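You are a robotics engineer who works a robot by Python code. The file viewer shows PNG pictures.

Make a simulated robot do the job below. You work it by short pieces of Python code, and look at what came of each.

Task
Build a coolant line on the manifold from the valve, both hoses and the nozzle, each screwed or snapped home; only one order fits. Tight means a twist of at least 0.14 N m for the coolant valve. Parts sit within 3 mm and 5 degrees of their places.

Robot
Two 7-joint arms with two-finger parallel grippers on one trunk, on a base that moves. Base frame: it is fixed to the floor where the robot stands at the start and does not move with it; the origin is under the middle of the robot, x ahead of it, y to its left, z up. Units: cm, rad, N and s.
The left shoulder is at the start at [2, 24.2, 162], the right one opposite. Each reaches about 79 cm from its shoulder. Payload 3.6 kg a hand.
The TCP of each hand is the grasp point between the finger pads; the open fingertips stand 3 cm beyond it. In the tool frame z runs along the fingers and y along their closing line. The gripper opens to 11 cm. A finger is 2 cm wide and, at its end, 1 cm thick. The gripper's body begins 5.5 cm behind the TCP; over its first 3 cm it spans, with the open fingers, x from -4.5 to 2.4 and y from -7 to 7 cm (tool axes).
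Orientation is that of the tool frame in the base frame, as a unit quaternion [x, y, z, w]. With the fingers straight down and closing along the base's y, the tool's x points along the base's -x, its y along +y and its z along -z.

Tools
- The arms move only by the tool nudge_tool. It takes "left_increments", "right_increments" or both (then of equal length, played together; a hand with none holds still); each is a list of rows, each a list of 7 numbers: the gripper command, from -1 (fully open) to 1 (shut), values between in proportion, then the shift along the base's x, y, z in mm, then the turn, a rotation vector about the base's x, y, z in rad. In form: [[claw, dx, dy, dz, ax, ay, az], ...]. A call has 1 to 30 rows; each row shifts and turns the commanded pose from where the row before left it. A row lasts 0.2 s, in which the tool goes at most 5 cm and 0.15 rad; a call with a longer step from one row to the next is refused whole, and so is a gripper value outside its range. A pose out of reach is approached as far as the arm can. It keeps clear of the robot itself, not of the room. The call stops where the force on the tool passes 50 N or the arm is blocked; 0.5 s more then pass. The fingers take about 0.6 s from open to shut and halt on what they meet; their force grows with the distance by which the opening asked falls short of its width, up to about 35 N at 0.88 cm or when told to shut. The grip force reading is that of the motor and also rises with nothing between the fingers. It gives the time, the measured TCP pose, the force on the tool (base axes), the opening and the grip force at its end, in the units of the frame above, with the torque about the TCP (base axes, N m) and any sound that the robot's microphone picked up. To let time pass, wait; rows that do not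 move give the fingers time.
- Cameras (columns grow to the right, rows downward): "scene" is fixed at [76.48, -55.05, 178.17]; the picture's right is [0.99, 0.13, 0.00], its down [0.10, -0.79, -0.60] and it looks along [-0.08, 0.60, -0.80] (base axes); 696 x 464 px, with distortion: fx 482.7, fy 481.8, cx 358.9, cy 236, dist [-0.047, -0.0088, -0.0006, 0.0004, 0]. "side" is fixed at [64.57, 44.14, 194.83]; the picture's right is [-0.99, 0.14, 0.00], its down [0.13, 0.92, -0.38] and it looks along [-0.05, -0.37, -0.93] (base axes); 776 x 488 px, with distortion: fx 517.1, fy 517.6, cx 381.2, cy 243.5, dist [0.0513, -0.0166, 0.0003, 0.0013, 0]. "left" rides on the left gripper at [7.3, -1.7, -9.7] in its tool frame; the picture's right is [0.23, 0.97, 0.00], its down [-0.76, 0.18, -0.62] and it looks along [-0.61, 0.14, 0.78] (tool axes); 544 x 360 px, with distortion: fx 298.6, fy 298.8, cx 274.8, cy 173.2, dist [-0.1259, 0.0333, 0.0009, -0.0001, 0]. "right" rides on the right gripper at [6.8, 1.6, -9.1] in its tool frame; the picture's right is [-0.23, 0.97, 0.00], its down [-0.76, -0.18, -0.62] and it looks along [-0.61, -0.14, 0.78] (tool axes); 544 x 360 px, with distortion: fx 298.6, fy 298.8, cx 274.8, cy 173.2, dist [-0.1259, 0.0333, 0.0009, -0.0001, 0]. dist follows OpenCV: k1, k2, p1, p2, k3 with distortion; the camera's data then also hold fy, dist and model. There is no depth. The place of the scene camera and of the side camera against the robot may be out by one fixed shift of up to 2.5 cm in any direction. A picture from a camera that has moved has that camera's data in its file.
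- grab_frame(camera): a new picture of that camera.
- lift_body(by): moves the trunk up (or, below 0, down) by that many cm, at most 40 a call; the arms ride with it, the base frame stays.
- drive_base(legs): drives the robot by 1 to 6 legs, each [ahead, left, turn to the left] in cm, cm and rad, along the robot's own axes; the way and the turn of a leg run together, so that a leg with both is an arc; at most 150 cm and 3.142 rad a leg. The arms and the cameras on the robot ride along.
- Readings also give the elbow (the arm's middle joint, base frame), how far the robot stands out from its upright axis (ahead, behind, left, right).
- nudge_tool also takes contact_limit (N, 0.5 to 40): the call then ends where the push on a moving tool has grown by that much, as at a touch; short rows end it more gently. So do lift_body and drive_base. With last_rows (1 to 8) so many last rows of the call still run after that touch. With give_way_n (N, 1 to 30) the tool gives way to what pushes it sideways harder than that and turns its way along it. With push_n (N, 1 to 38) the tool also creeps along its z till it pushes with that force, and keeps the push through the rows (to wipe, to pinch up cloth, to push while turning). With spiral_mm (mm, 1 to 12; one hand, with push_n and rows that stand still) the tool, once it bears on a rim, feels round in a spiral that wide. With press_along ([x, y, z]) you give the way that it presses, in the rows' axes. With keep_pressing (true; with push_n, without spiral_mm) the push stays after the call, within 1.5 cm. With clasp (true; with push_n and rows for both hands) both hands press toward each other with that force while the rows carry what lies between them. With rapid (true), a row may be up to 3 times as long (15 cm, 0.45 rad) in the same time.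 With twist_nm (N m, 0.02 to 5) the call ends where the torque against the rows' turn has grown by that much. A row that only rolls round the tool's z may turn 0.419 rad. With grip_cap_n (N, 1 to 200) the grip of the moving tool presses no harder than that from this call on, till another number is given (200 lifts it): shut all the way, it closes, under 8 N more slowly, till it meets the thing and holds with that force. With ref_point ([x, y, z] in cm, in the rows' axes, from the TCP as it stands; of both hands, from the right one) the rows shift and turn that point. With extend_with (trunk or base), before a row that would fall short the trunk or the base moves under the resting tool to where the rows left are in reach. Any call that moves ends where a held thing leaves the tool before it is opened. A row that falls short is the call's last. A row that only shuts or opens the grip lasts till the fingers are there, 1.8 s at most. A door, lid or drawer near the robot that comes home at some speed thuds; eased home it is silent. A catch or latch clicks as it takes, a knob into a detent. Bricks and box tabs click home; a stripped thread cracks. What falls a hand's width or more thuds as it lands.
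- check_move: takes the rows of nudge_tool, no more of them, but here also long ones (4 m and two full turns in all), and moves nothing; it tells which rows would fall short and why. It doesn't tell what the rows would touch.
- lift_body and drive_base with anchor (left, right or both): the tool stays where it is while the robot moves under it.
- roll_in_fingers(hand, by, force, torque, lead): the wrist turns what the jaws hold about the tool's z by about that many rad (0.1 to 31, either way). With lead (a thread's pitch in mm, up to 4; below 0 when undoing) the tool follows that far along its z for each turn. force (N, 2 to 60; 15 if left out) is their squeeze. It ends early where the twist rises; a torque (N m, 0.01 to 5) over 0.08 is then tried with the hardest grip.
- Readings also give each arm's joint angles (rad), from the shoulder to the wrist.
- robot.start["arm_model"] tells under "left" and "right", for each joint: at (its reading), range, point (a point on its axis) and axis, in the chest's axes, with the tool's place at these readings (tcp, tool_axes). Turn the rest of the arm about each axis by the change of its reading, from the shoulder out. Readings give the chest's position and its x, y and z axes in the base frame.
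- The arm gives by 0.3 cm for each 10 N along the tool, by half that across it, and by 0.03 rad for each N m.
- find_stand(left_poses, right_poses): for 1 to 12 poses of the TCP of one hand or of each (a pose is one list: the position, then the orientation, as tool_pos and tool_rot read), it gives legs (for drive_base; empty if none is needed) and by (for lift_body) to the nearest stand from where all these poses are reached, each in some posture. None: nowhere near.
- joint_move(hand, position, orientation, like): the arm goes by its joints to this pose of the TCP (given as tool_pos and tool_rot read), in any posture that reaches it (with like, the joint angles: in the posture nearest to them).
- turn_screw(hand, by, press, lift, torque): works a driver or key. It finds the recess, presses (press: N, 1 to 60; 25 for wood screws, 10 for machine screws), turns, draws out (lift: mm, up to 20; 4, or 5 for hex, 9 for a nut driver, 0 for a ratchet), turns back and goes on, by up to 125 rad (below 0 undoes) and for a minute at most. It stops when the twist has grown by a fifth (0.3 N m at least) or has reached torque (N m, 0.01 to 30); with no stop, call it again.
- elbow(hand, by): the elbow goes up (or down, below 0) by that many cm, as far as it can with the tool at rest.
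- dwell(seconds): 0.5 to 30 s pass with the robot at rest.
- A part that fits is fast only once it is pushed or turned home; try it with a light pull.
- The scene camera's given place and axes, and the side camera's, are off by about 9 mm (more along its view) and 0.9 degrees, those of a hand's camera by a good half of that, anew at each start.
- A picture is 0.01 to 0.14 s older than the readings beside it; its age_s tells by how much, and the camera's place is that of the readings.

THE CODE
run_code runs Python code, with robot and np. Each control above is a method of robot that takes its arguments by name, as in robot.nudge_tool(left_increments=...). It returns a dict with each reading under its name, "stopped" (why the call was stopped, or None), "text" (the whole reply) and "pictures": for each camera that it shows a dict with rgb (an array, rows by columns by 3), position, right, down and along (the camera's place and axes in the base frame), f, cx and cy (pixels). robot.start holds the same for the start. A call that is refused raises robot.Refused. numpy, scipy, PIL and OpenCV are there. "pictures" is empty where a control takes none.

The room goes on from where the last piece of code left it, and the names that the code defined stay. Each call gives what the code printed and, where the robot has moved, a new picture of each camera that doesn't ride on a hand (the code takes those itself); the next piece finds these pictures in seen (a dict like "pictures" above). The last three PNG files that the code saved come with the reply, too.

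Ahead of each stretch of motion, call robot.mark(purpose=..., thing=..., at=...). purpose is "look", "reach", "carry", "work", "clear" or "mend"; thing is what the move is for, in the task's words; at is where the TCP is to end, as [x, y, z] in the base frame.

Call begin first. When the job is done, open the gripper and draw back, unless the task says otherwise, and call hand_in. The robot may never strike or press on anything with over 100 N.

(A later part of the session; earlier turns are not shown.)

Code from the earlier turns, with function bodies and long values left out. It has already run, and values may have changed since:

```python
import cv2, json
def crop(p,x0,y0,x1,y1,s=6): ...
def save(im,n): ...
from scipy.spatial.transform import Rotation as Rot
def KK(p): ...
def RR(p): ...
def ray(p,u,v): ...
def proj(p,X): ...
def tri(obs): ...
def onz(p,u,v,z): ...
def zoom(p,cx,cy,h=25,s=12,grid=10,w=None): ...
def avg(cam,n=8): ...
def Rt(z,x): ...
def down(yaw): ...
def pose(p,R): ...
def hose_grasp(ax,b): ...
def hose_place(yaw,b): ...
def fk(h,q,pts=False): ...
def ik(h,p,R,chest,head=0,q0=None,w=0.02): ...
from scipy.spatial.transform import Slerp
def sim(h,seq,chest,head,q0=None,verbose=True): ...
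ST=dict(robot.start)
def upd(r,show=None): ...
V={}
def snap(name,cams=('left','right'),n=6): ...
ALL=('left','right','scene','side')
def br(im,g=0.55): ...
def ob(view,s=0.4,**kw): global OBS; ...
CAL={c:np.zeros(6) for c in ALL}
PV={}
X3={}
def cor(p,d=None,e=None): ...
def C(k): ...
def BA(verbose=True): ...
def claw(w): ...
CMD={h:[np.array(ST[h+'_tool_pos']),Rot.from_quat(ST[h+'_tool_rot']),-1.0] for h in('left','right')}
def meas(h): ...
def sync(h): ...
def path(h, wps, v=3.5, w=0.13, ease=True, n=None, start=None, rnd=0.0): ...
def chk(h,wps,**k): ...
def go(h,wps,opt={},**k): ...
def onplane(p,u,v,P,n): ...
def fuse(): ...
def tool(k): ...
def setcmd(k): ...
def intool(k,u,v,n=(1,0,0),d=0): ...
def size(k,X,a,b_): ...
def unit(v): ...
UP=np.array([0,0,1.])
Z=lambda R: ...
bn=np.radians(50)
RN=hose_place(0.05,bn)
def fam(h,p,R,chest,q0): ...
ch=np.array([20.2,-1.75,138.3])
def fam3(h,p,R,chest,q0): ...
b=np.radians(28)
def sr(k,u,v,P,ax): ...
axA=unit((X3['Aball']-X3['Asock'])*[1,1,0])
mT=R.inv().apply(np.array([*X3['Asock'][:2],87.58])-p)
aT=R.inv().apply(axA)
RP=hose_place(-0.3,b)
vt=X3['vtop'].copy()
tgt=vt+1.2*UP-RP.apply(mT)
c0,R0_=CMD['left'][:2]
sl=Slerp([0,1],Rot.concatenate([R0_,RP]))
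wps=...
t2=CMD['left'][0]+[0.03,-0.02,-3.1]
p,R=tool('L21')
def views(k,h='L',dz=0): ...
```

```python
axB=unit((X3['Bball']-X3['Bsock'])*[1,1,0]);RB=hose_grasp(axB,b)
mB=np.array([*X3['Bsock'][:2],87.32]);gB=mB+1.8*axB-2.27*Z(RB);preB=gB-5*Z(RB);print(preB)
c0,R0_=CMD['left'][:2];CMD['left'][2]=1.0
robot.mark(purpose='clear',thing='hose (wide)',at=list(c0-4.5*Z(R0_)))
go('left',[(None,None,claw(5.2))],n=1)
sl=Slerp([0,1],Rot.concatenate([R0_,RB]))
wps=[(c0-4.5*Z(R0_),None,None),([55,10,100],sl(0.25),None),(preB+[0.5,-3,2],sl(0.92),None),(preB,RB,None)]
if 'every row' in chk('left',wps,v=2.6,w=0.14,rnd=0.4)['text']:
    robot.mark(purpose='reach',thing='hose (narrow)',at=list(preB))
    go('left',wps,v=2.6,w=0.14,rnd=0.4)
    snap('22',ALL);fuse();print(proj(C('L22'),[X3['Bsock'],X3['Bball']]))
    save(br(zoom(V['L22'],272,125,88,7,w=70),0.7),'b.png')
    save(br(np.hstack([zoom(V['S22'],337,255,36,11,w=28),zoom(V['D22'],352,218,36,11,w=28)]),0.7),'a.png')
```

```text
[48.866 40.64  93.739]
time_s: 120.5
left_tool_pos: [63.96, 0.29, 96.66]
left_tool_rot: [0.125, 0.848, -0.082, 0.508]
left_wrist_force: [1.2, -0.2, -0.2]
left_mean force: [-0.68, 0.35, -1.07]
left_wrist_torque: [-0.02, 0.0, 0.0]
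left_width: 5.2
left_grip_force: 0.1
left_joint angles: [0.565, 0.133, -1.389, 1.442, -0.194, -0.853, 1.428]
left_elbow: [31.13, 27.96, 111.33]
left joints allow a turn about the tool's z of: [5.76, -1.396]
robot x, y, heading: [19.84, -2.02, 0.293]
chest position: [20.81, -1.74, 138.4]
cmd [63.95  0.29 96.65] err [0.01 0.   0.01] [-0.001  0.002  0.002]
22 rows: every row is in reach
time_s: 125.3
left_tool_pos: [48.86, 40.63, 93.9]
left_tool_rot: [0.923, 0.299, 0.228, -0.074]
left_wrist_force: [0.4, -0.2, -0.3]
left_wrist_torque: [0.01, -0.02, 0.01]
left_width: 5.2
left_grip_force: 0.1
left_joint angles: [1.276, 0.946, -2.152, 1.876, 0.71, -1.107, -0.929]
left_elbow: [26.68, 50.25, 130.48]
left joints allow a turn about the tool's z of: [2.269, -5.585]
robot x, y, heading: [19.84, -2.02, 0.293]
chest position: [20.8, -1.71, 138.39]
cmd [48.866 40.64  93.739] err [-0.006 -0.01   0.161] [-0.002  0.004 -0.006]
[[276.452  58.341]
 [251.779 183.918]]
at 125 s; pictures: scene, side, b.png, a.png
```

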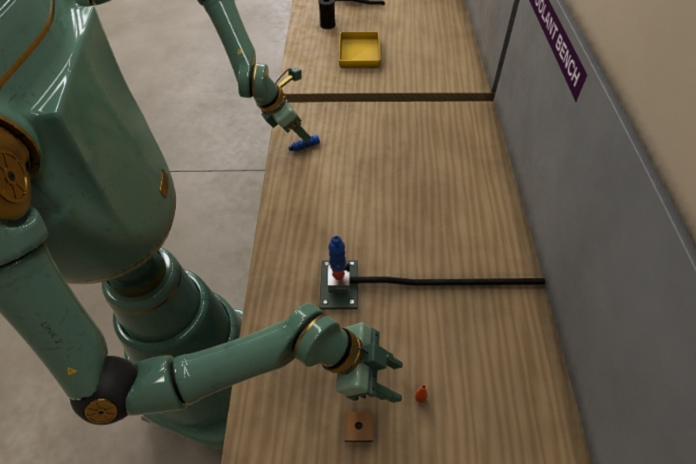

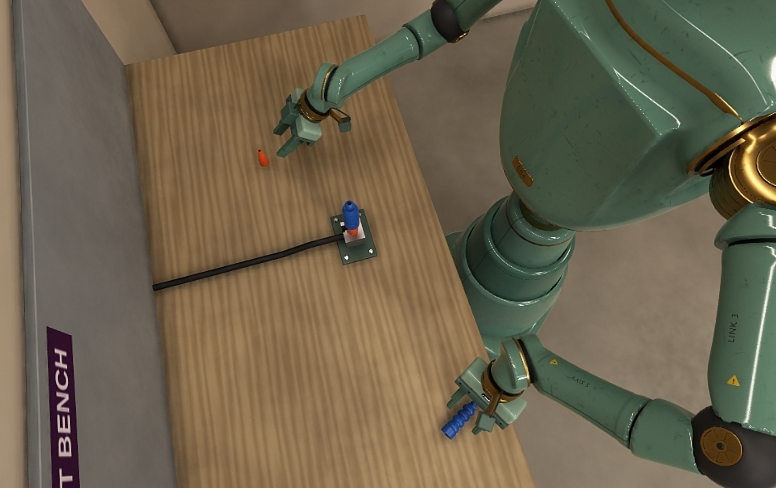

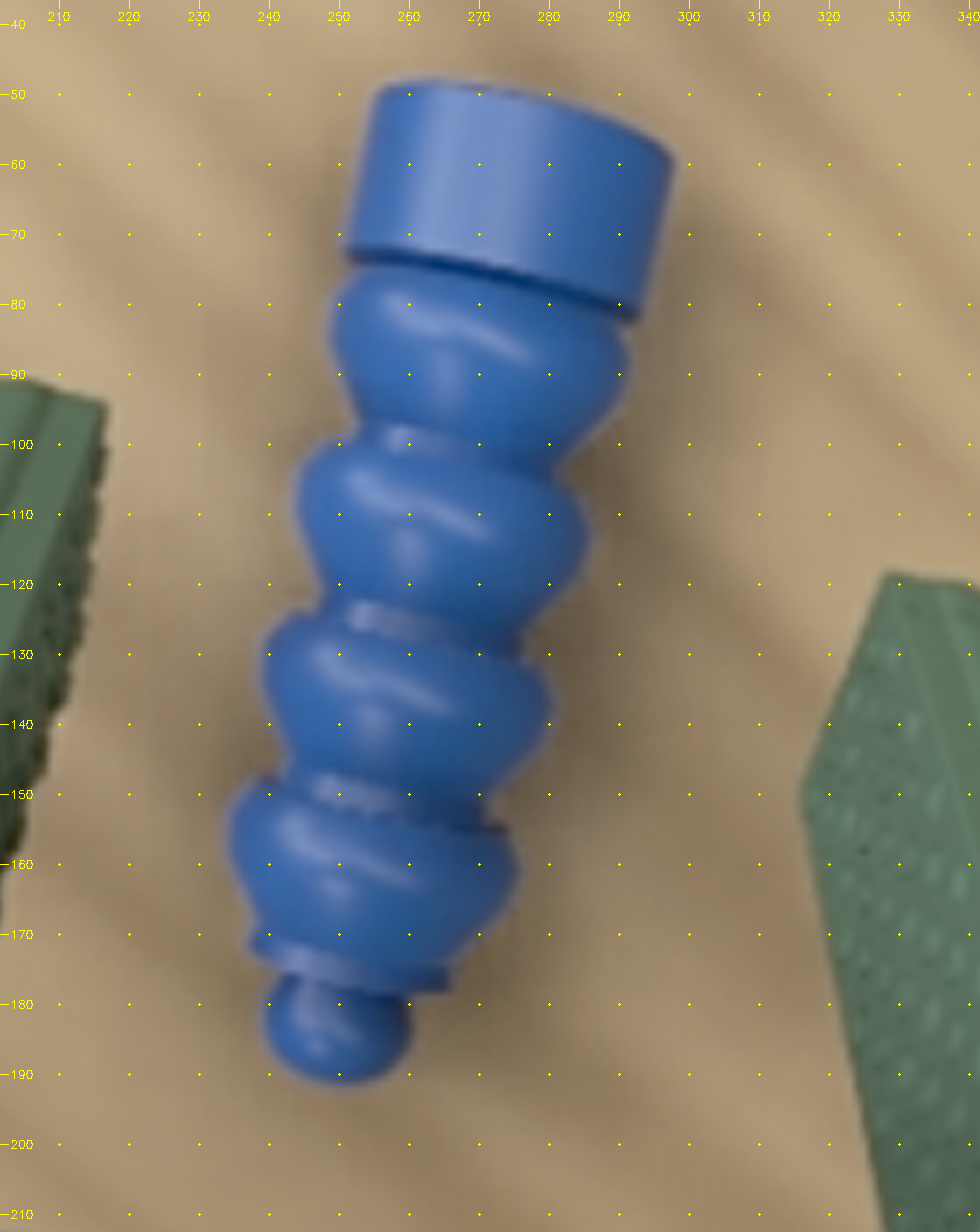

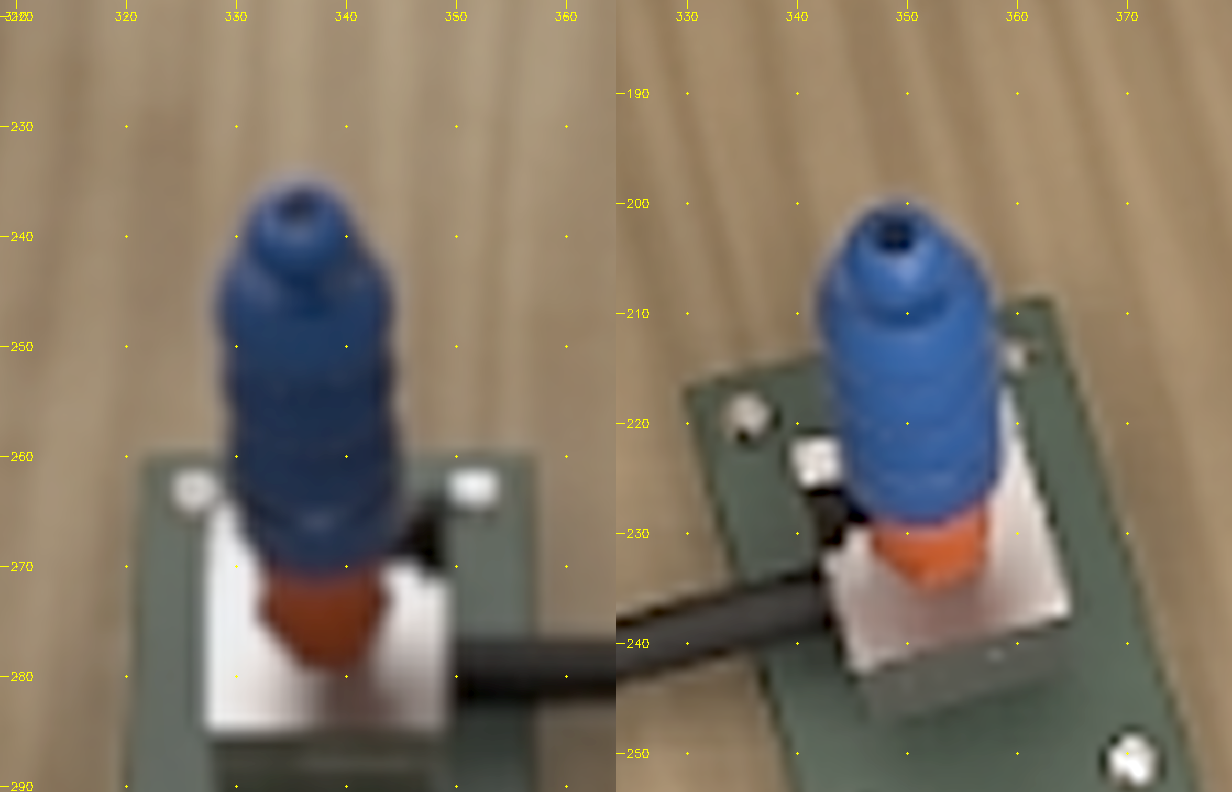

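```python
ob('L22',0.5,Bsock=(276.4,54.8),Bball=(249.8,182.4));ob('S22',0.3,atop=(335.7,237.3));ob('D22',0.3,atop=(348.8,202.7))
BA(False);print(X3['Bsock'],X3['Bball'],X3['atop'],X3['vtop'],PV['L22'])
mB=onz(C('L22'),276.4,54.8,87.33);bB=onz(C('L22'),249.8,182.4,87.33);axB=unit(bB-mB);print(mB,bB,axB)
for uv in[(255,50.5),(297.8,59.3),(250.7,73),(293,82),(248.5,84),(291.3,89),(236.8,171.5),(266,177.5),(239.3,181.5),(260.3,183.5)]: print(uv,sr('L22',*uv,mB,axB))
RB=hose_grasp(axB,b);gB=mB+1.8*axB-2.27*Z(RB)
pm,Rm=tool('L22');CMD['left'][0]=0.65*CMD['left'][0]+0.35*pm
robot.mark(purpose='reach',thing='hose (narrow)',at=list(gB))
r=go('left',[(gB,RB,claw(3.9))],opt=dict(contact_limit=5),v=1.2)
snap('23',('left',));fuse();p,R=tool('L23');print(p,gB,R.inv().apply(mB-p),R.inv().apply(bB-p),proj(C('L23'),[mB]))
save(br(zoom(V['L23'],272,140,85,6,w=80),0.7),'b.png')
```

```text
big ('S0', 'c3', 349.2, 284.8, 0.3) [-0.558 -0.23 ]
bigT R1 [-1.    5.49  3.  ] [-0.96 -0.54]
bigT R5 [-1.   -2.07  3.  ] [0.671 1.523]
[53.212 43.858 87.245] [46.734 39.212 87.264] [ 65.512  -0.26  103.129] [65.535 -0.223 95.505] [-0.004 -0.01  -0.004 -0.     0.     0.   ]
[53.199 43.855 87.33 ] [46.739 39.226 87.33 ] [-0.813 -0.582  0.   ]
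(255, 50.5) (np.float64(0.05), np.float64(-1.3))
(297.8, 59.3) (np.float64(-0.01), np.float64(1.31))
(250.7, 73) (np.float64(1.39), np.float64(-1.28))
(293, 82) (np.float64(1.36), np.float64(1.32))
(248.5, 84) (np.float64(2.05), np.float64(-1.27))
(291.3, 89) (np.float64(1.79), np.float64(1.3))
(236.8, 171.5) (np.float64(7.42), np.float64(-0.93))
(266, 177.5) (np.float64(7.42), np.float64(0.94))
(239.3, 181.5) (np.float64(8.02), np.float64(-0.66))
(260.3, 183.5) (np.float64(7.88), np.float64(0.66))
time_s: 128.0
left_tool_pos: [50.87, 42.15, 89.44]
left_tool_rot: [0.925, 0.293, 0.23, -0.072]
left_wrist_force: [0.0, 0.8, -0.7]
left_wrist_torque: [-0.05, 0.0, 0.0]
left_width: 3.98
left_grip_force: 0.0
left_joint angles: [1.194, 0.848, -2.145, 1.644, 0.644, -0.934, -0.983]
left_elbow: [28.33, 48.66, 128.62]
left joints allow a turn about the tool's z of: [2.269, -5.585]
robot x, y, heading: [19.84, -2.02, 0.293]
chest position: [20.8, -1.72, 138.4]
cmd [50.87  42.186 89.334] err [ 0.    -0.036  0.106] [-0.002  0.001 -0.009]
[50.905 42.119 89.425] [50.87  42.186 89.334] [ 1.563 -0.101  3.195] [-5.463 -0.031 -0.518] [[274.728  90.665]]
at 128 s; pictures: scene, side, b.png
```

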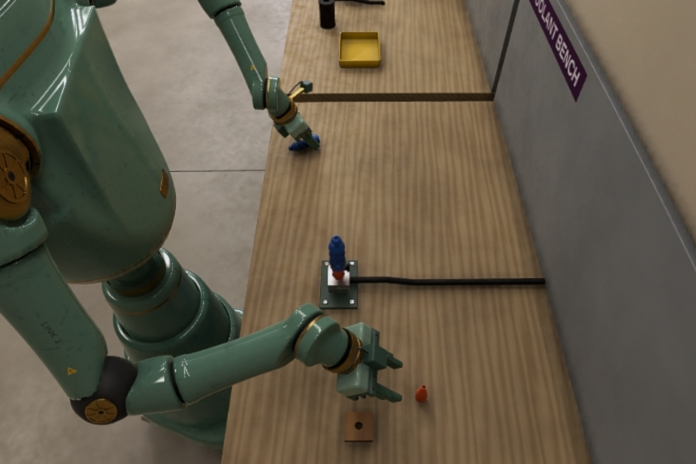

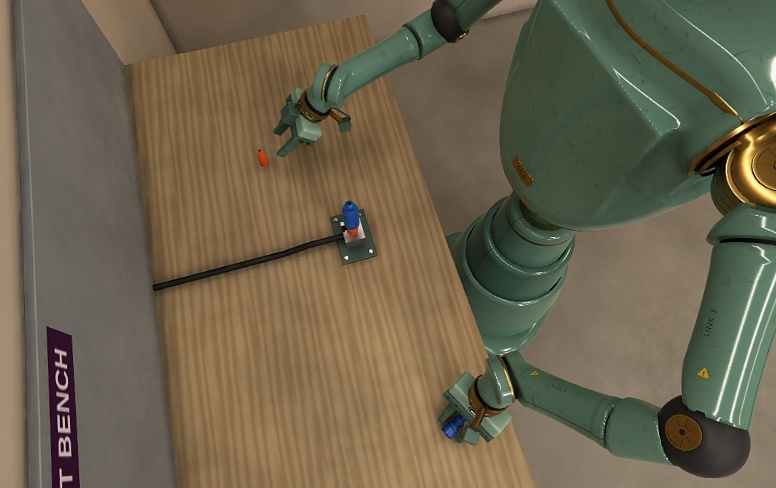

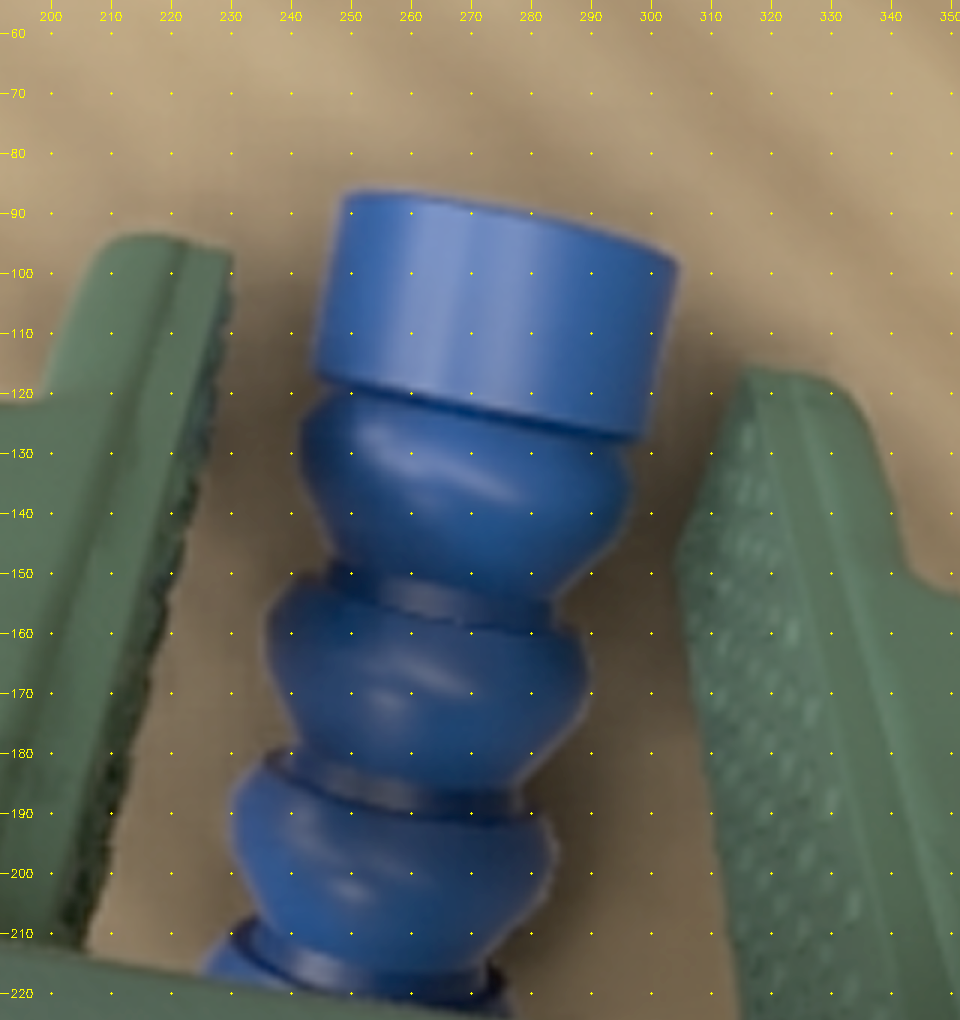

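```python
ob('L23',0.5,Bsock=(276.7,92.6))
go('left',[(None,None,1.0)],n=1)
snap('24',('left',));fuse();BA(False)
def bysize(k,a,b_,D):
    o,d1=ray(C(k),*a);_,d2=ray(C(k),*b_);p,R=tool(k);return R.inv().apply(o+unit(d1+d2)*D/np.linalg.norm(d1-d2)-p)
print('A by size',bysize('L18',(242.8,82.2),(312.4,97.5),3.15),'B',bysize('L23',(248.5,86.8),(304.9,98.4),2.61))
p,R=tool('L23');mT=R.inv().apply(np.array([*X3['Bsock'][:2],87.32])-p);mT[1]=0;aT=R.inv().apply(axB);aT[1]=0;print(mT,aT,X3['Bsock'],RP.apply(aT))
at=np.array([65.55,-0.23,103.05])
tgt=at+1.2*UP-RP.apply(mT);c0,R0_=CMD['left'][:2]
sl=Slerp([0,1],Rot.concatenate([R0_,RP]))
wps=[(c0+2.5*UP,None,None),(c0+[1.5,-5,10],sl(0.2),None),(0.5*(c0+tgt)*[1,1,0]+[0,0,107],sl(0.6),None),(tgt+[-1.0,3,1.3],sl(0.97),None),(tgt,RP,None)]
if 2.3<ST['left_width']<2.8 and 'every row' in chk('left',wps,v=2.6,w=0.135,rnd=0.5)['text']:
    robot.mark(purpose='carry',thing='hose (narrow)',at=list(tgt))
    go('left',wps,v=2.6,w=0.135,rnd=0.5)
    snap('25',ALL);fuse()
    save(br(np.hstack([zoom(V['L24'],278,110,112,5,w=70),zoom(V['L25'],278,110,112,5,w=70)]),0.7),'a.png')
    save(br(np.hstack([zoom(V['S25'],337,232,36,11,w=28),zoom(V['D25'],350,200,36,11,w=28)]),0.7),'b.png')
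    p,R=tool('L25');print('mouth',p+R.apply(mT),proj(C('L25'),[p+R.apply(mT),at,at+1.2*UP]))
```

```text
time_s: 128.6
left_tool_pos: [50.87, 42.28, 89.5]
left_tool_rot: [0.925, 0.293, 0.23, -0.072]
left_wrist_force: [0.4, -0.2, -0.3]
left_mean force: [-0.1, -0.28, -0.09]
left_wrist_torque: [0.02, -0.01, -0.01]
left_width: 2.52
left_grip_force: 35.5
left_joint angles: [1.196, 0.85, -2.145, 1.644, 0.648, -0.934, -0.984]
left_elbow: [28.33, 48.66, 128.62]
left joints allow a turn about the tool's z of: [2.269, -5.585]
robot x, y, heading: [19.84, -2.02, 0.293]
chest position: [20.8, -1.71, 138.39]
cmd [50.87  42.186 89.334] err [0.    0.094 0.166] [-0.002  0.001 -0.009]
big ('S0', 'c3', 349.2, 284.8, 0.3) [-0.559 -0.23 ]
bigT R1 [-1.    5.49  3.  ] [-0.953 -0.54 ]
bigT R5 [-1.   -2.07  3.  ] [0.671 1.523]
A by size [ 1.796 -0.025  2.809] B [ 1.563 -0.01   3.035]
[1.495 0.    3.171] [-0.884  0.    -0.467] [53.181 43.792 87.422] [ 0.002 -0.001  1.   ]
23 rows: every row is in reach
time_s: 133.5
left_tool_pos: [63.45, 0.21, 107.05]
left_tool_rot: [0.13, 0.848, -0.071, 0.508]
left_wrist_force: [-0.5, -0.1, -0.2]
left_wrist_torque: [0.03, 0.05, -0.01]
left_width: 2.52
left_grip_force: 34.5
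left_joint angles: [0.637, 0.168, -1.309, 1.778, 0.138, -1.204, 1.29]
left_elbow: [32.85, 29.62, 113.0]
left joints allow a turn about the tool's z of: [5.76, -1.396]
robot x, y, heading: [19.84, -2.02, 0.293]
chest position: [20.8, -1.75, 138.38]
cmd [ 63.546   0.39  107.059] err [-0.096 -0.18  -0.009] [0.012 0.001 0.003]
mouth [ 65.457  -0.371 104.246] [[276.644  92.666]
 [285.018  67.664]
 [279.926  93.562]]
at 134 s; pictures: scene, side, a.png, b.png
```

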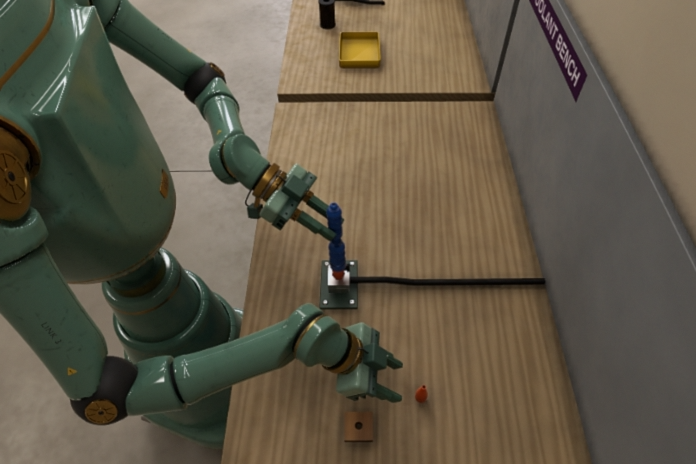

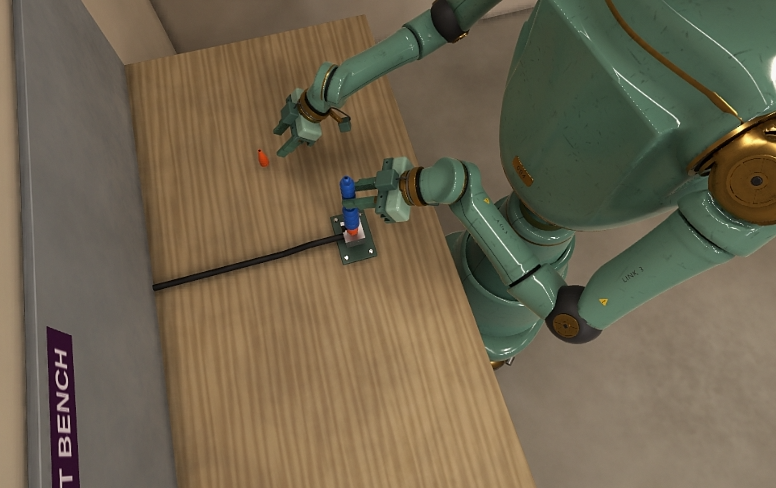

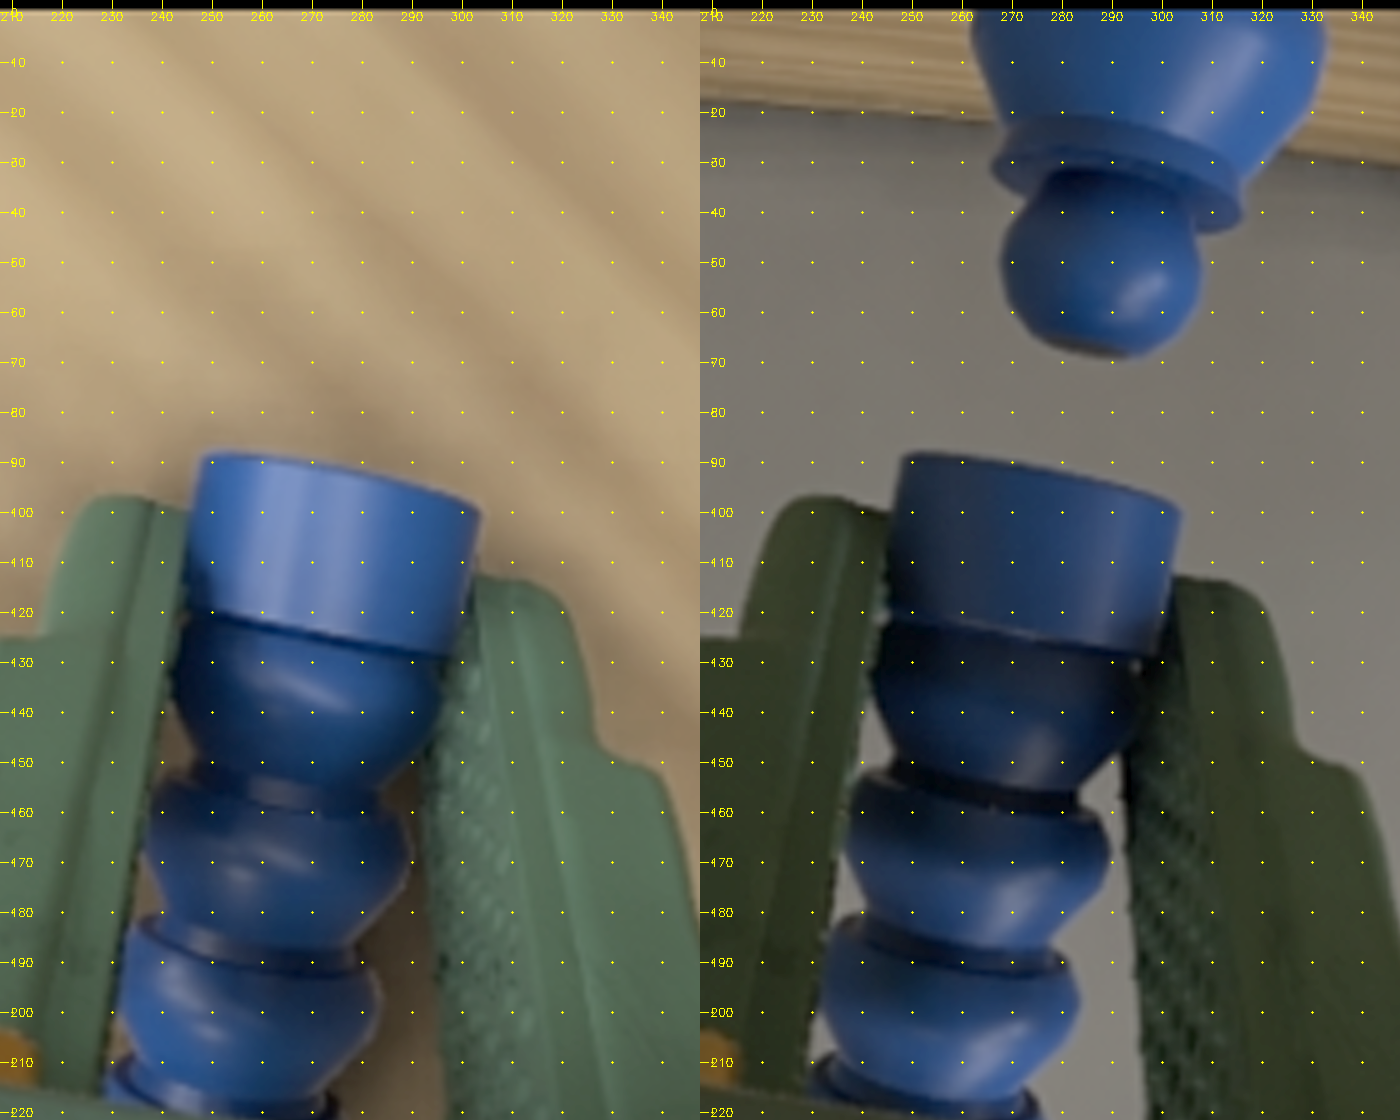

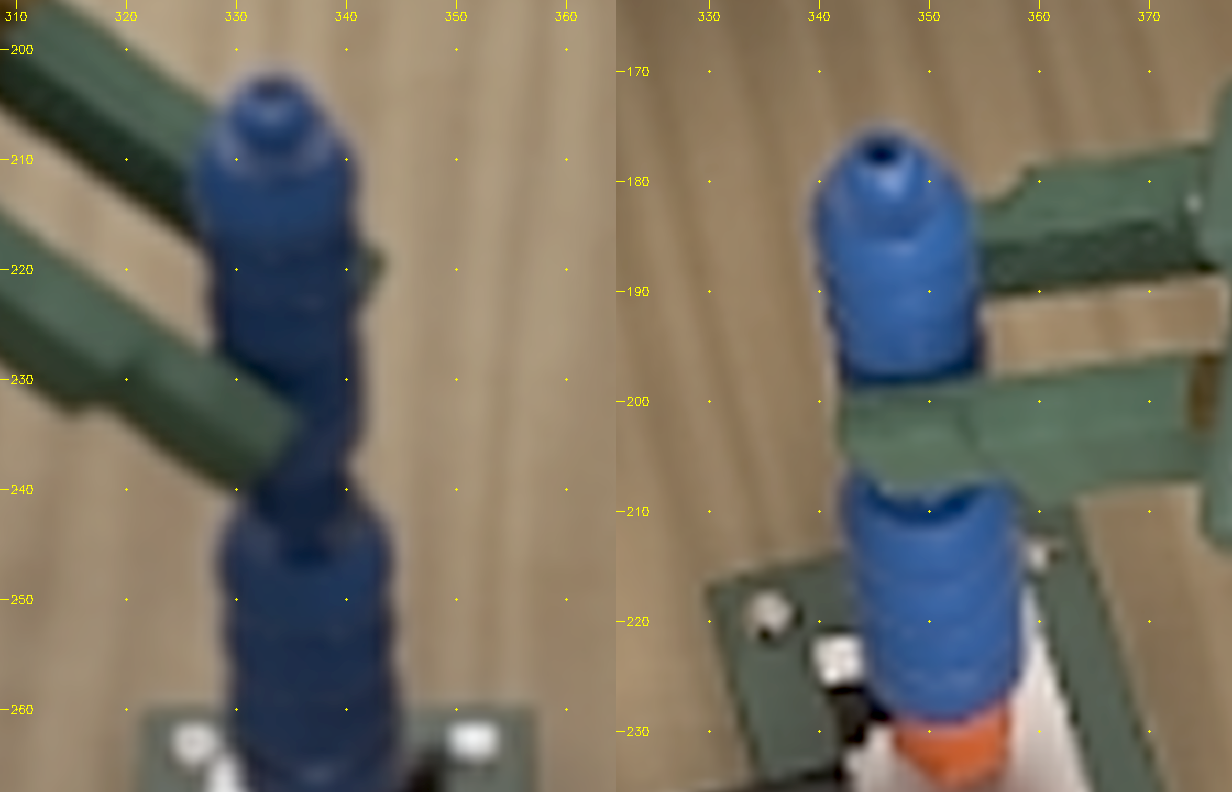

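```python
ob('L25',0.5,atop=(284.8,66.8));BA(False);p,R=tool('L25')
m1=bysize('L25',(247.8,88.8),(304.2,99.8),2.62);s1=bysize('L25',(265.8,30.5),(316,41.3),2.28);print('mouth',m1,p+R.apply(m1),p+R.apply(mT),'shoulder',p+R.apply(s1),'atop',X3['atop'])
print('top by fixed cams',tri([(C('S25'),333.1,203.7),(C('D25'),345.6,177.3)]),'by hand',p+R.apply(mT+8.5*aT),R.apply(aT))
print(proj(C('S25'),[X3['atop']+z*UP for z in(1.15,2.5,5,7.5,9.7)]))
```

```text
big ('S0', 'c3', 349.2, 284.8, 0.3) [-0.553 -0.24 ]
bigT R1 [-1.    5.49  3.  ] [-0.951 -0.521]
bigT R5 [-1.   -2.07  3.  ] [0.674 1.528]
mouth [ 1.461 -0.019  3.071] [ 65.384  -0.372 104.335] [ 65.459  -0.375 104.258] shoulder [ 65.235  -0.19  101.685] atop [ 65.501  -0.243 103.034]
top by fixed cams (array([ 65.422,  -0.394, 112.904]), [0.01, 0.01]) by hand [ 65.483  -0.477 112.757] [ 0.003 -0.012  1.   ]
[[335.406 233.682]
 [335.147 229.259]
 [334.653 220.776]
 [334.136 211.894]
 [333.661 203.725]]
at 134 s; pictures: none, as the robot has not moved
```

```python
t2=CMD['left'][0]+[0.0,0.02,-2.85]
robot.mark(purpose='work',thing='hose (narrow)',at=list(t2))
r=go('left',[(t2,None,None)],opt=dict(contact_limit=6),n=11,ease=False)
snap('26',('left','scene','side'));fuse();p,R=tool('L26');print('mouth',p+R.apply(mT))
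views('26',dz=10)
```

```text
time_s: 136.1
left_tool_pos: [63.46, 0.48, 104.53]
left_tool_rot: [0.129, 0.846, -0.072, 0.511]
left_wrist_force: [1.6, -1.3, 3.4]
left_wrist_torque: [-0.09, -0.21, -0.05]
left_width: 2.52
left_grip_force: 34.5
left_joint angles: [0.623, 0.178, -1.344, 1.712, 0.054, -1.114, 1.323]
left_elbow: [32.36, 29.59, 112.97]
left joints allow a turn about the tool's z of: [5.76, -1.571]
robot x, y, heading: [19.84, -2.02, 0.293]
chest position: [20.78, -1.75, 138.4]
heard: snap
cmd [ 63.546   0.41  104.209] err [-0.086  0.07   0.321] [ 0.009 -0.006  0.003]
mouth [ 65.531  -0.188 101.694]
at 136 s; pictures: scene, side, a.png
```

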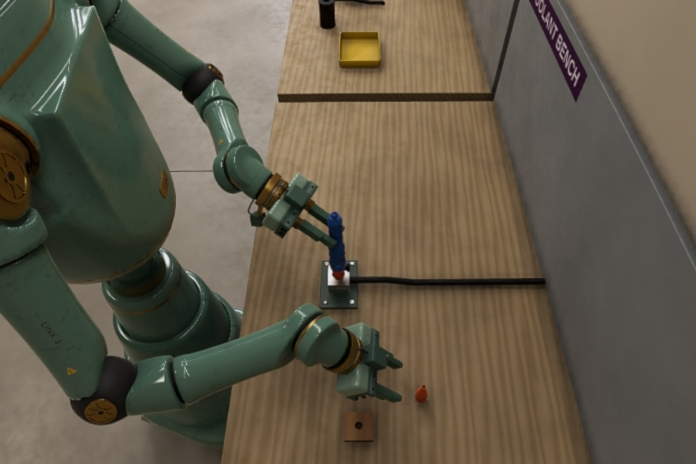

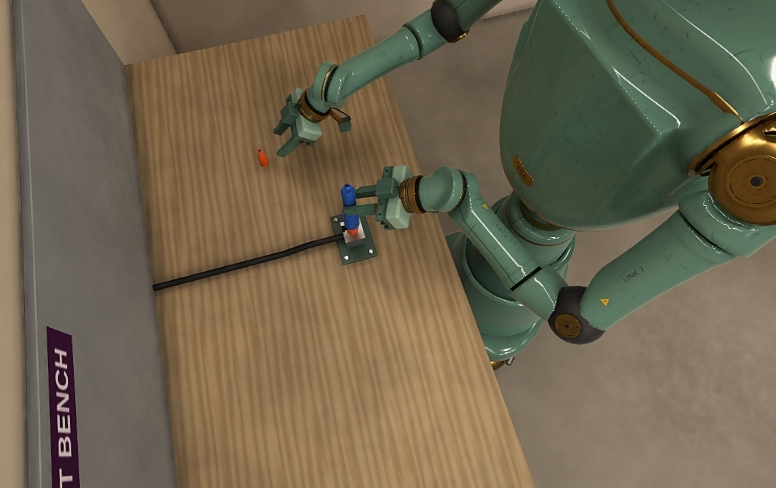

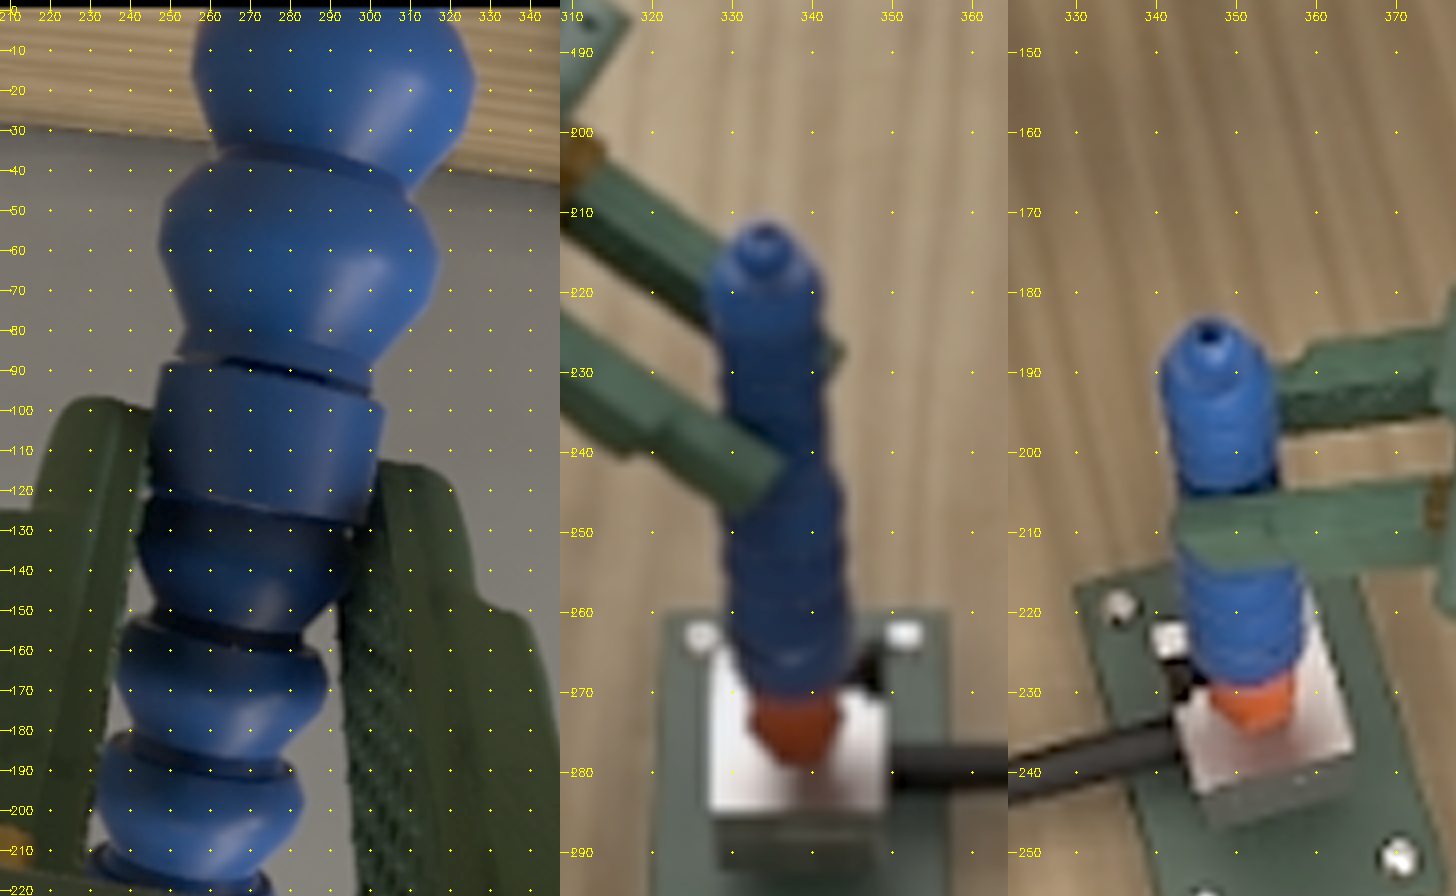

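```python
t3=CMD['left'][0]+[-0.02,0.0,0.36]
robot.mark(purpose='work',thing='hose (narrow)',at=list(t3))
r=go('left',[(t3,None,None)],n=2,ease=False)
```

```text
time_s: 136.6
left_tool_pos: [63.6, 0.46, 104.35]
left_tool_rot: [0.129, 0.847, -0.071, 0.511]
left_wrist_force: [2.1, -1.4, -3.9]
left_wrist_torque: [-0.05, -0.17, 0.02]
left_width: 2.52
left_grip_force: 35.0
left_joint angles: [0.621, 0.175, -1.342, 1.71, 0.058, -1.121, 1.321]
left_elbow: [32.04, 29.78, 112.6]
left joints allow a turn about the tool's z of: [5.76, -1.396]
robot x, y, heading: [19.84, -2.02, 0.293]
chest position: [20.82, -1.82, 138.42]
cmd [ 63.526   0.41  104.569] err [ 0.074  0.05  -0.219] [ 0.011 -0.005  0.005]
at 137 s; pictures: scene, side
```

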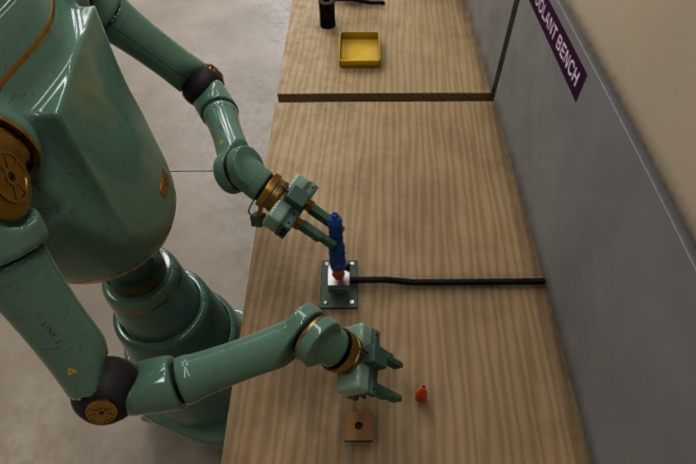

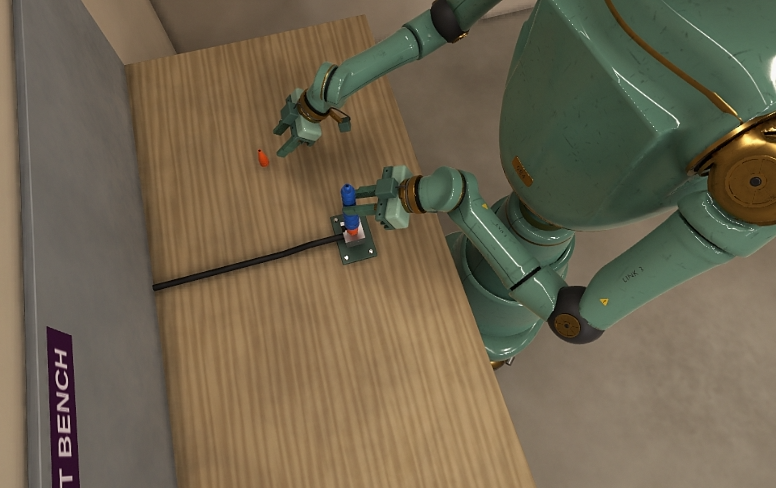

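```python
c0,R0_=CMD['left'][:2];park=np.array([55,17,108.])
robot.mark(purpose='clear',thing='hose (narrow)',at=list(park))
go('left',[(None,None,claw(5.0))],n=1)
go('left',[(c0-4.5*Z(R0_),None,None),(park,hose_place(-0.45,b),None)],v=3,rnd=0.4)
snap('27',ALL);fuse();BA(False)
nz=np.array([*X3['noz'][:2],86.03]);print(X3['noz'],proj(C('R27'),X3['noz']))
gN=nz+1.65*UP-2.05*Z(RN);setcmd('R27');CMD['right'][2]=claw(5)
robot.mark(purpose='reach',thing='nozzle',at=list(gN))
wps=[(gN,RN,claw(3.8))]
if 'every row' in chk('right',wps,v=1.5)['text']:
    go('right',wps,opt=dict(contact_limit=5),v=1.5)
    snap('28',('right',));fuse();p,R=tool('R28');print(R.inv().apply(nz-p),proj(C('R28'),[nz,X3['noz']]))
    im=zoom(V['R28'],278,140,88,7,w=70)
    for z,r_ in[(86.03,1.08),(87.03,1.08),(91.35,.42)]:
        c=np.array([[nz[0]+r_*np.cos(a),nz[1]+r_*np.sin(a),z] for a in np.linspace(0,6.28,60)])
        cv2.polylines(im,[((proj(C('R28'),c)-[208,52]+.5)*7).astype(np.int32)],True,(0,255,255),1)
    save(br(im,0.7),'a.png')
    save(br(np.hstack([zoom(V['S27'],337,245,42,10,w=24),zoom(V['D27'],350,210,42,10,w=24)]),0.7),'b.png')
    save(V['L27']['rgb'],'c.png')
```

```text
time_s: 138.1
left_tool_pos: [63.53, 0.37, 104.47]
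left_tool_rot: [0.13, 0.847, -0.071, 0.51]
left_wrist_force: [0.1, 0.8, 0.3]
left_mean force: [0.5, 0.24, -0.77]
left_wrist_torque: [0.0, -0.02, 0.02]
left_width: 5.03
left_grip_force: 0.1
left_joint angles: [0.621, 0.173, -1.342, 1.712, 0.059, -1.124, 1.319]
left_elbow: [31.94, 29.61, 112.95]
left joints allow a turn about the tool's z of: [5.76, -1.396]
robot x, y, heading: [19.84, -2.02, 0.293]
chest position: [20.7, -1.62, 138.49]
cmd [ 63.526   0.41  104.569] err [ 0.004 -0.04  -0.099] [ 0.012 -0.004  0.003]
time_s: 140.2
left_tool_pos: [55.02, 17.04, 108.13]
left_tool_rot: [0.192, 0.836, -0.109, 0.501]
left_wrist_force: [0.3, 0.2, 0.3]
left_wrist_torque: [0.01, 0.02, -0.04]
left_width: 5.03
left_grip_force: 0.0
left_joint angles: [0.653, 0.862, -1.321, 2.203, 0.195, -0.794, 1.166]
left_elbow: [22.41, 47.18, 120.68]
left joints allow a turn about the tool's z of: [5.411, -3.142]
robot x, y, heading: [19.84, -2.02, 0.293]
chest position: [20.69, -1.59, 138.51]
cmd [ 55.  17. 108.] err [0.02 0.04 0.13] [ 0.011 -0.     0.005]
big ('S0', 'c3', 349.2, 284.8, 0.3) [-0.555 -0.238]
bigT R1 [-1.    5.49  3.  ] [-0.949 -0.523]
bigT R5 [-1.   -2.07  3.  ] [0.68  1.524]
[ 84.407 -22.457  91.362] [[285.62  135.803]]
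8 rows: every row is in reach
time_s: 144.0
right_tool_pos: [83.04, -22.56, 89.18]
right_tool_rot: [-0.024, 0.94, 0.007, 0.341]
right_wrist_force: [-0.1, -0.3, -0.3]
right_wrist_torque: [-0.01, 0.0, 0.01]
right_width: 3.72
right_grip_force: 0.0
right_joint angles: [0.356, 0.408, -0.297, 1.131, 0.394, -0.852, 0.702]
right_elbow: [44.41, -31.8, 112.13]
right joints allow a turn about the tool's z of: [5.061, -5.411]
robot x, y, heading: [19.84, -2.02, 0.293]
chest position: [20.7, -1.61, 138.51]
cmd [ 83.091 -22.523  89.25 ] err [-0.051 -0.037 -0.07 ] [-0.003  0.002 -0.   ]
[0.956 0.029 3.275] [[272.614 116.941]
 [287.671 220.518]]
at 144 s; pictures: scene, side, a.png, b.png, c.png
```

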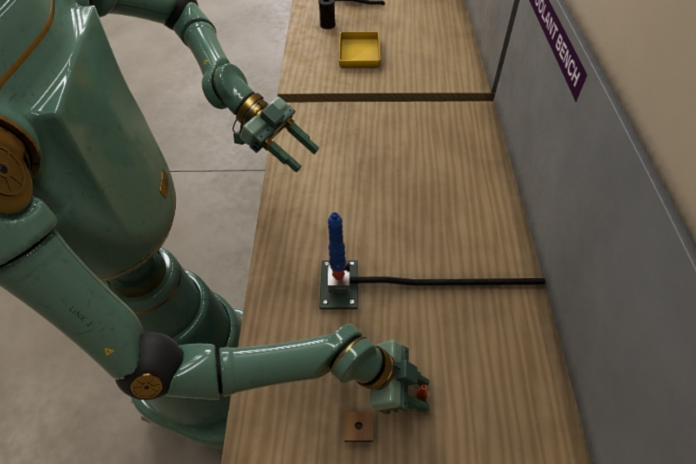

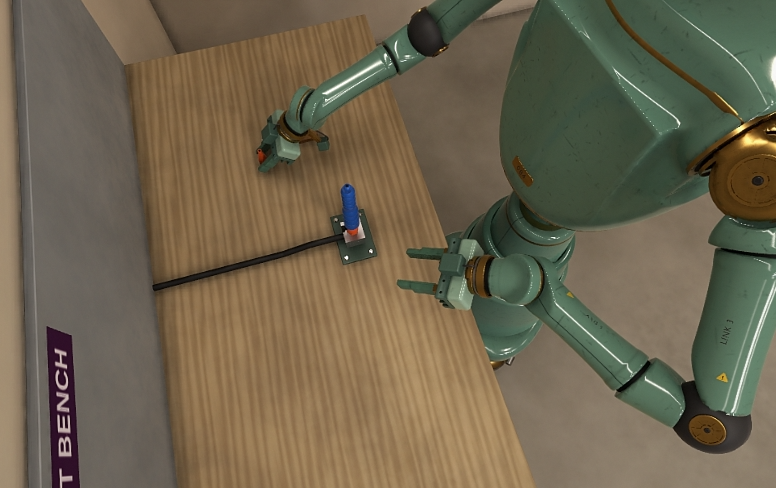

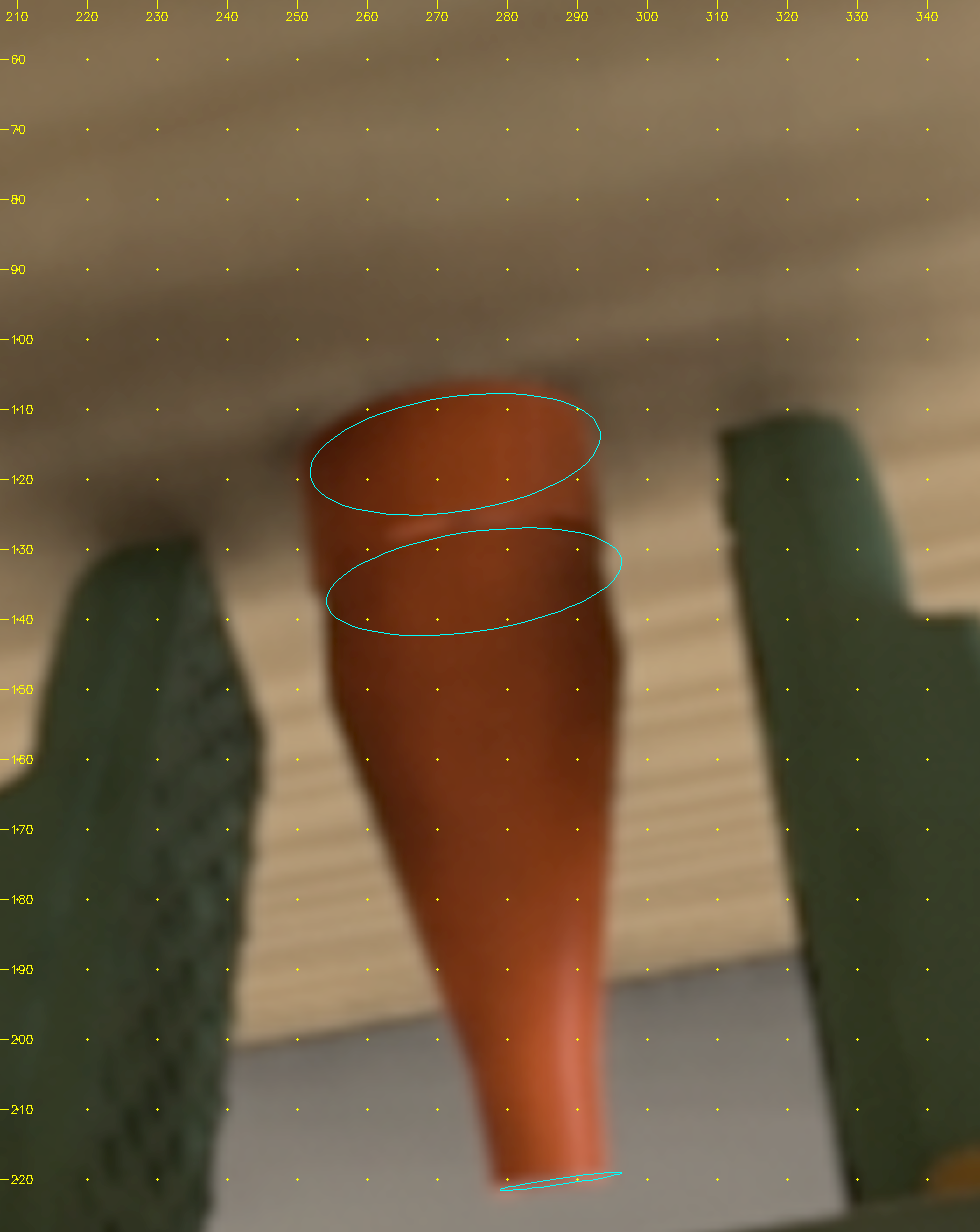

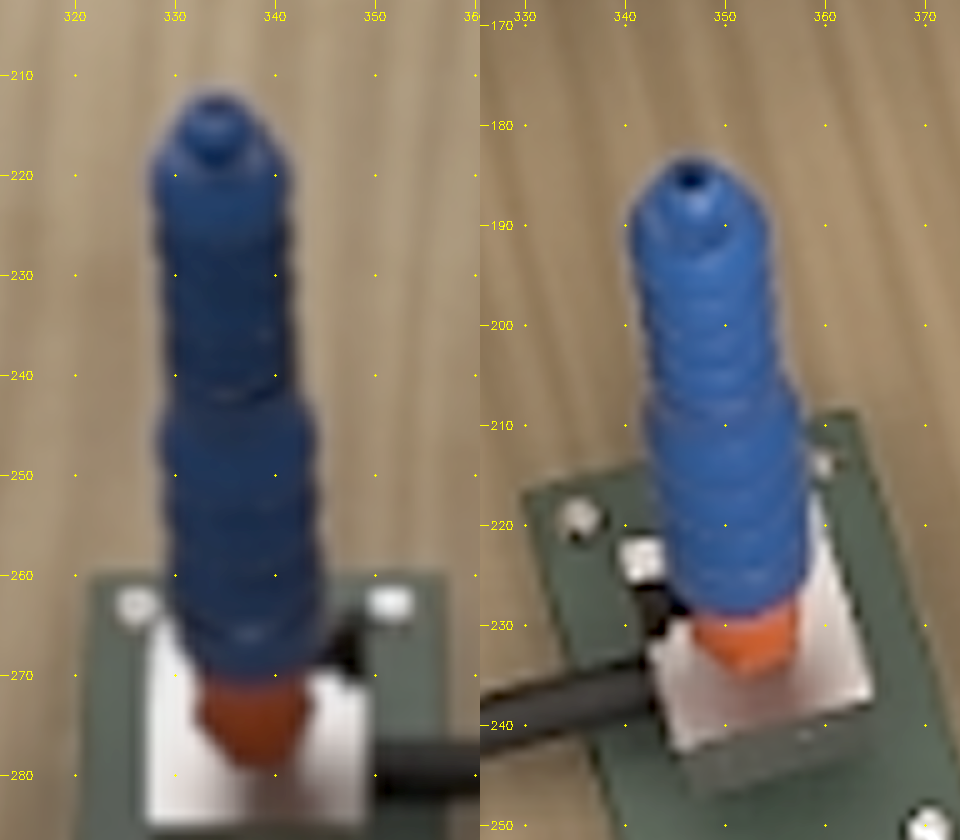

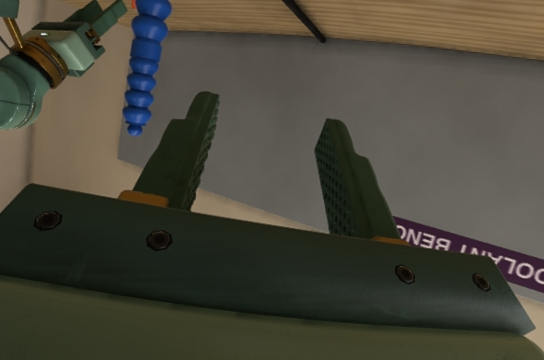

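```python
ob('R28',0.5,noz=(285.9,219.8));ob('S27',0.3,btop=(334.1,213.1));ob('D27',0.3,btop=(346.5,185.4))
go('right',[(None,None,1.0)],n=1)
snap('29',('right',));fuse();BA(False);print(X3['btop'],X3['noz'])
save(br(np.hstack([zoom(V['R28'],278,160,70,7,w=45),zoom(V['R29'],278,160,70,7,w=45),zoom(V['L27'],137,110,35,14,w=20)]),0.7),'a.png')
RNP=hose_place(0.85,bn)
fam('right',X3['btop']+2*UP-2*Z(RNP),RNP,ch,[0.6,0.2,-0.8,1.9,0.8,-1.9,1.0])
```

```text
time_s: 144.5
right_tool_pos: [83.08, -22.53, 89.2]
right_tool_rot: [-0.024, 0.94, 0.007, 0.341]
right_wrist_force: [0.2, -0.4, -0.5]
right_mean force: [-0.11, 0.07, 0.75]
right_wrist_torque: [0.01, -0.01, -0.01]
right_width: 2.1
right_grip_force: 35.4
right_joint angles: [0.358, 0.408, -0.297, 1.131, 0.396, -0.853, 0.702]
right_elbow: [44.59, -31.58, 112.05]
right joints allow a turn about the tool's z of: [5.061, -5.411]
robot x, y, heading: [19.84, -2.02, 0.293]
chest position: [20.7, -1.61, 138.51]
cmd [ 83.091 -22.523  89.25 ] err [-0.011 -0.007 -0.05 ] [-0.003  0.002 -0.   ]
big ('S0', 'c3', 349.2, 284.8, 0.3) [-0.558 -0.243]
bigT R1 [-1.    5.49  3.  ] [-0.969 -0.511]
bigT R5 [-1.   -2.07  3.  ] [0.669 1.53 ]
[ 65.474  -0.229 110.186] [ 84.415 -22.481  91.341]
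right [ 0.2  -0.15 -0.11  2.2   0.96 -2.23  0.42] 0.0 [ 36.2 -17.  108.7]
right [ 0.22 -0.   -0.2   2.2   1.03 -2.17  0.55] 0.0 [ 38.2 -21.  108.6]
right [ 0.26  0.15 -0.29  2.2   1.08 -2.09  0.66] 0.0 [ 40.4 -24.9 109.1]
right [ 0.32  0.3  -0.4   2.2   1.11 -1.99  0.76] 0.0 [ 42.8 -28.7 110.5]
right [ 0.43  0.5  -0.58  2.2   1.13 -1.82  0.89] 0.0 [ 46.4 -33.3 113.8]
at 145 s; pictures: scene, side, a.png
```

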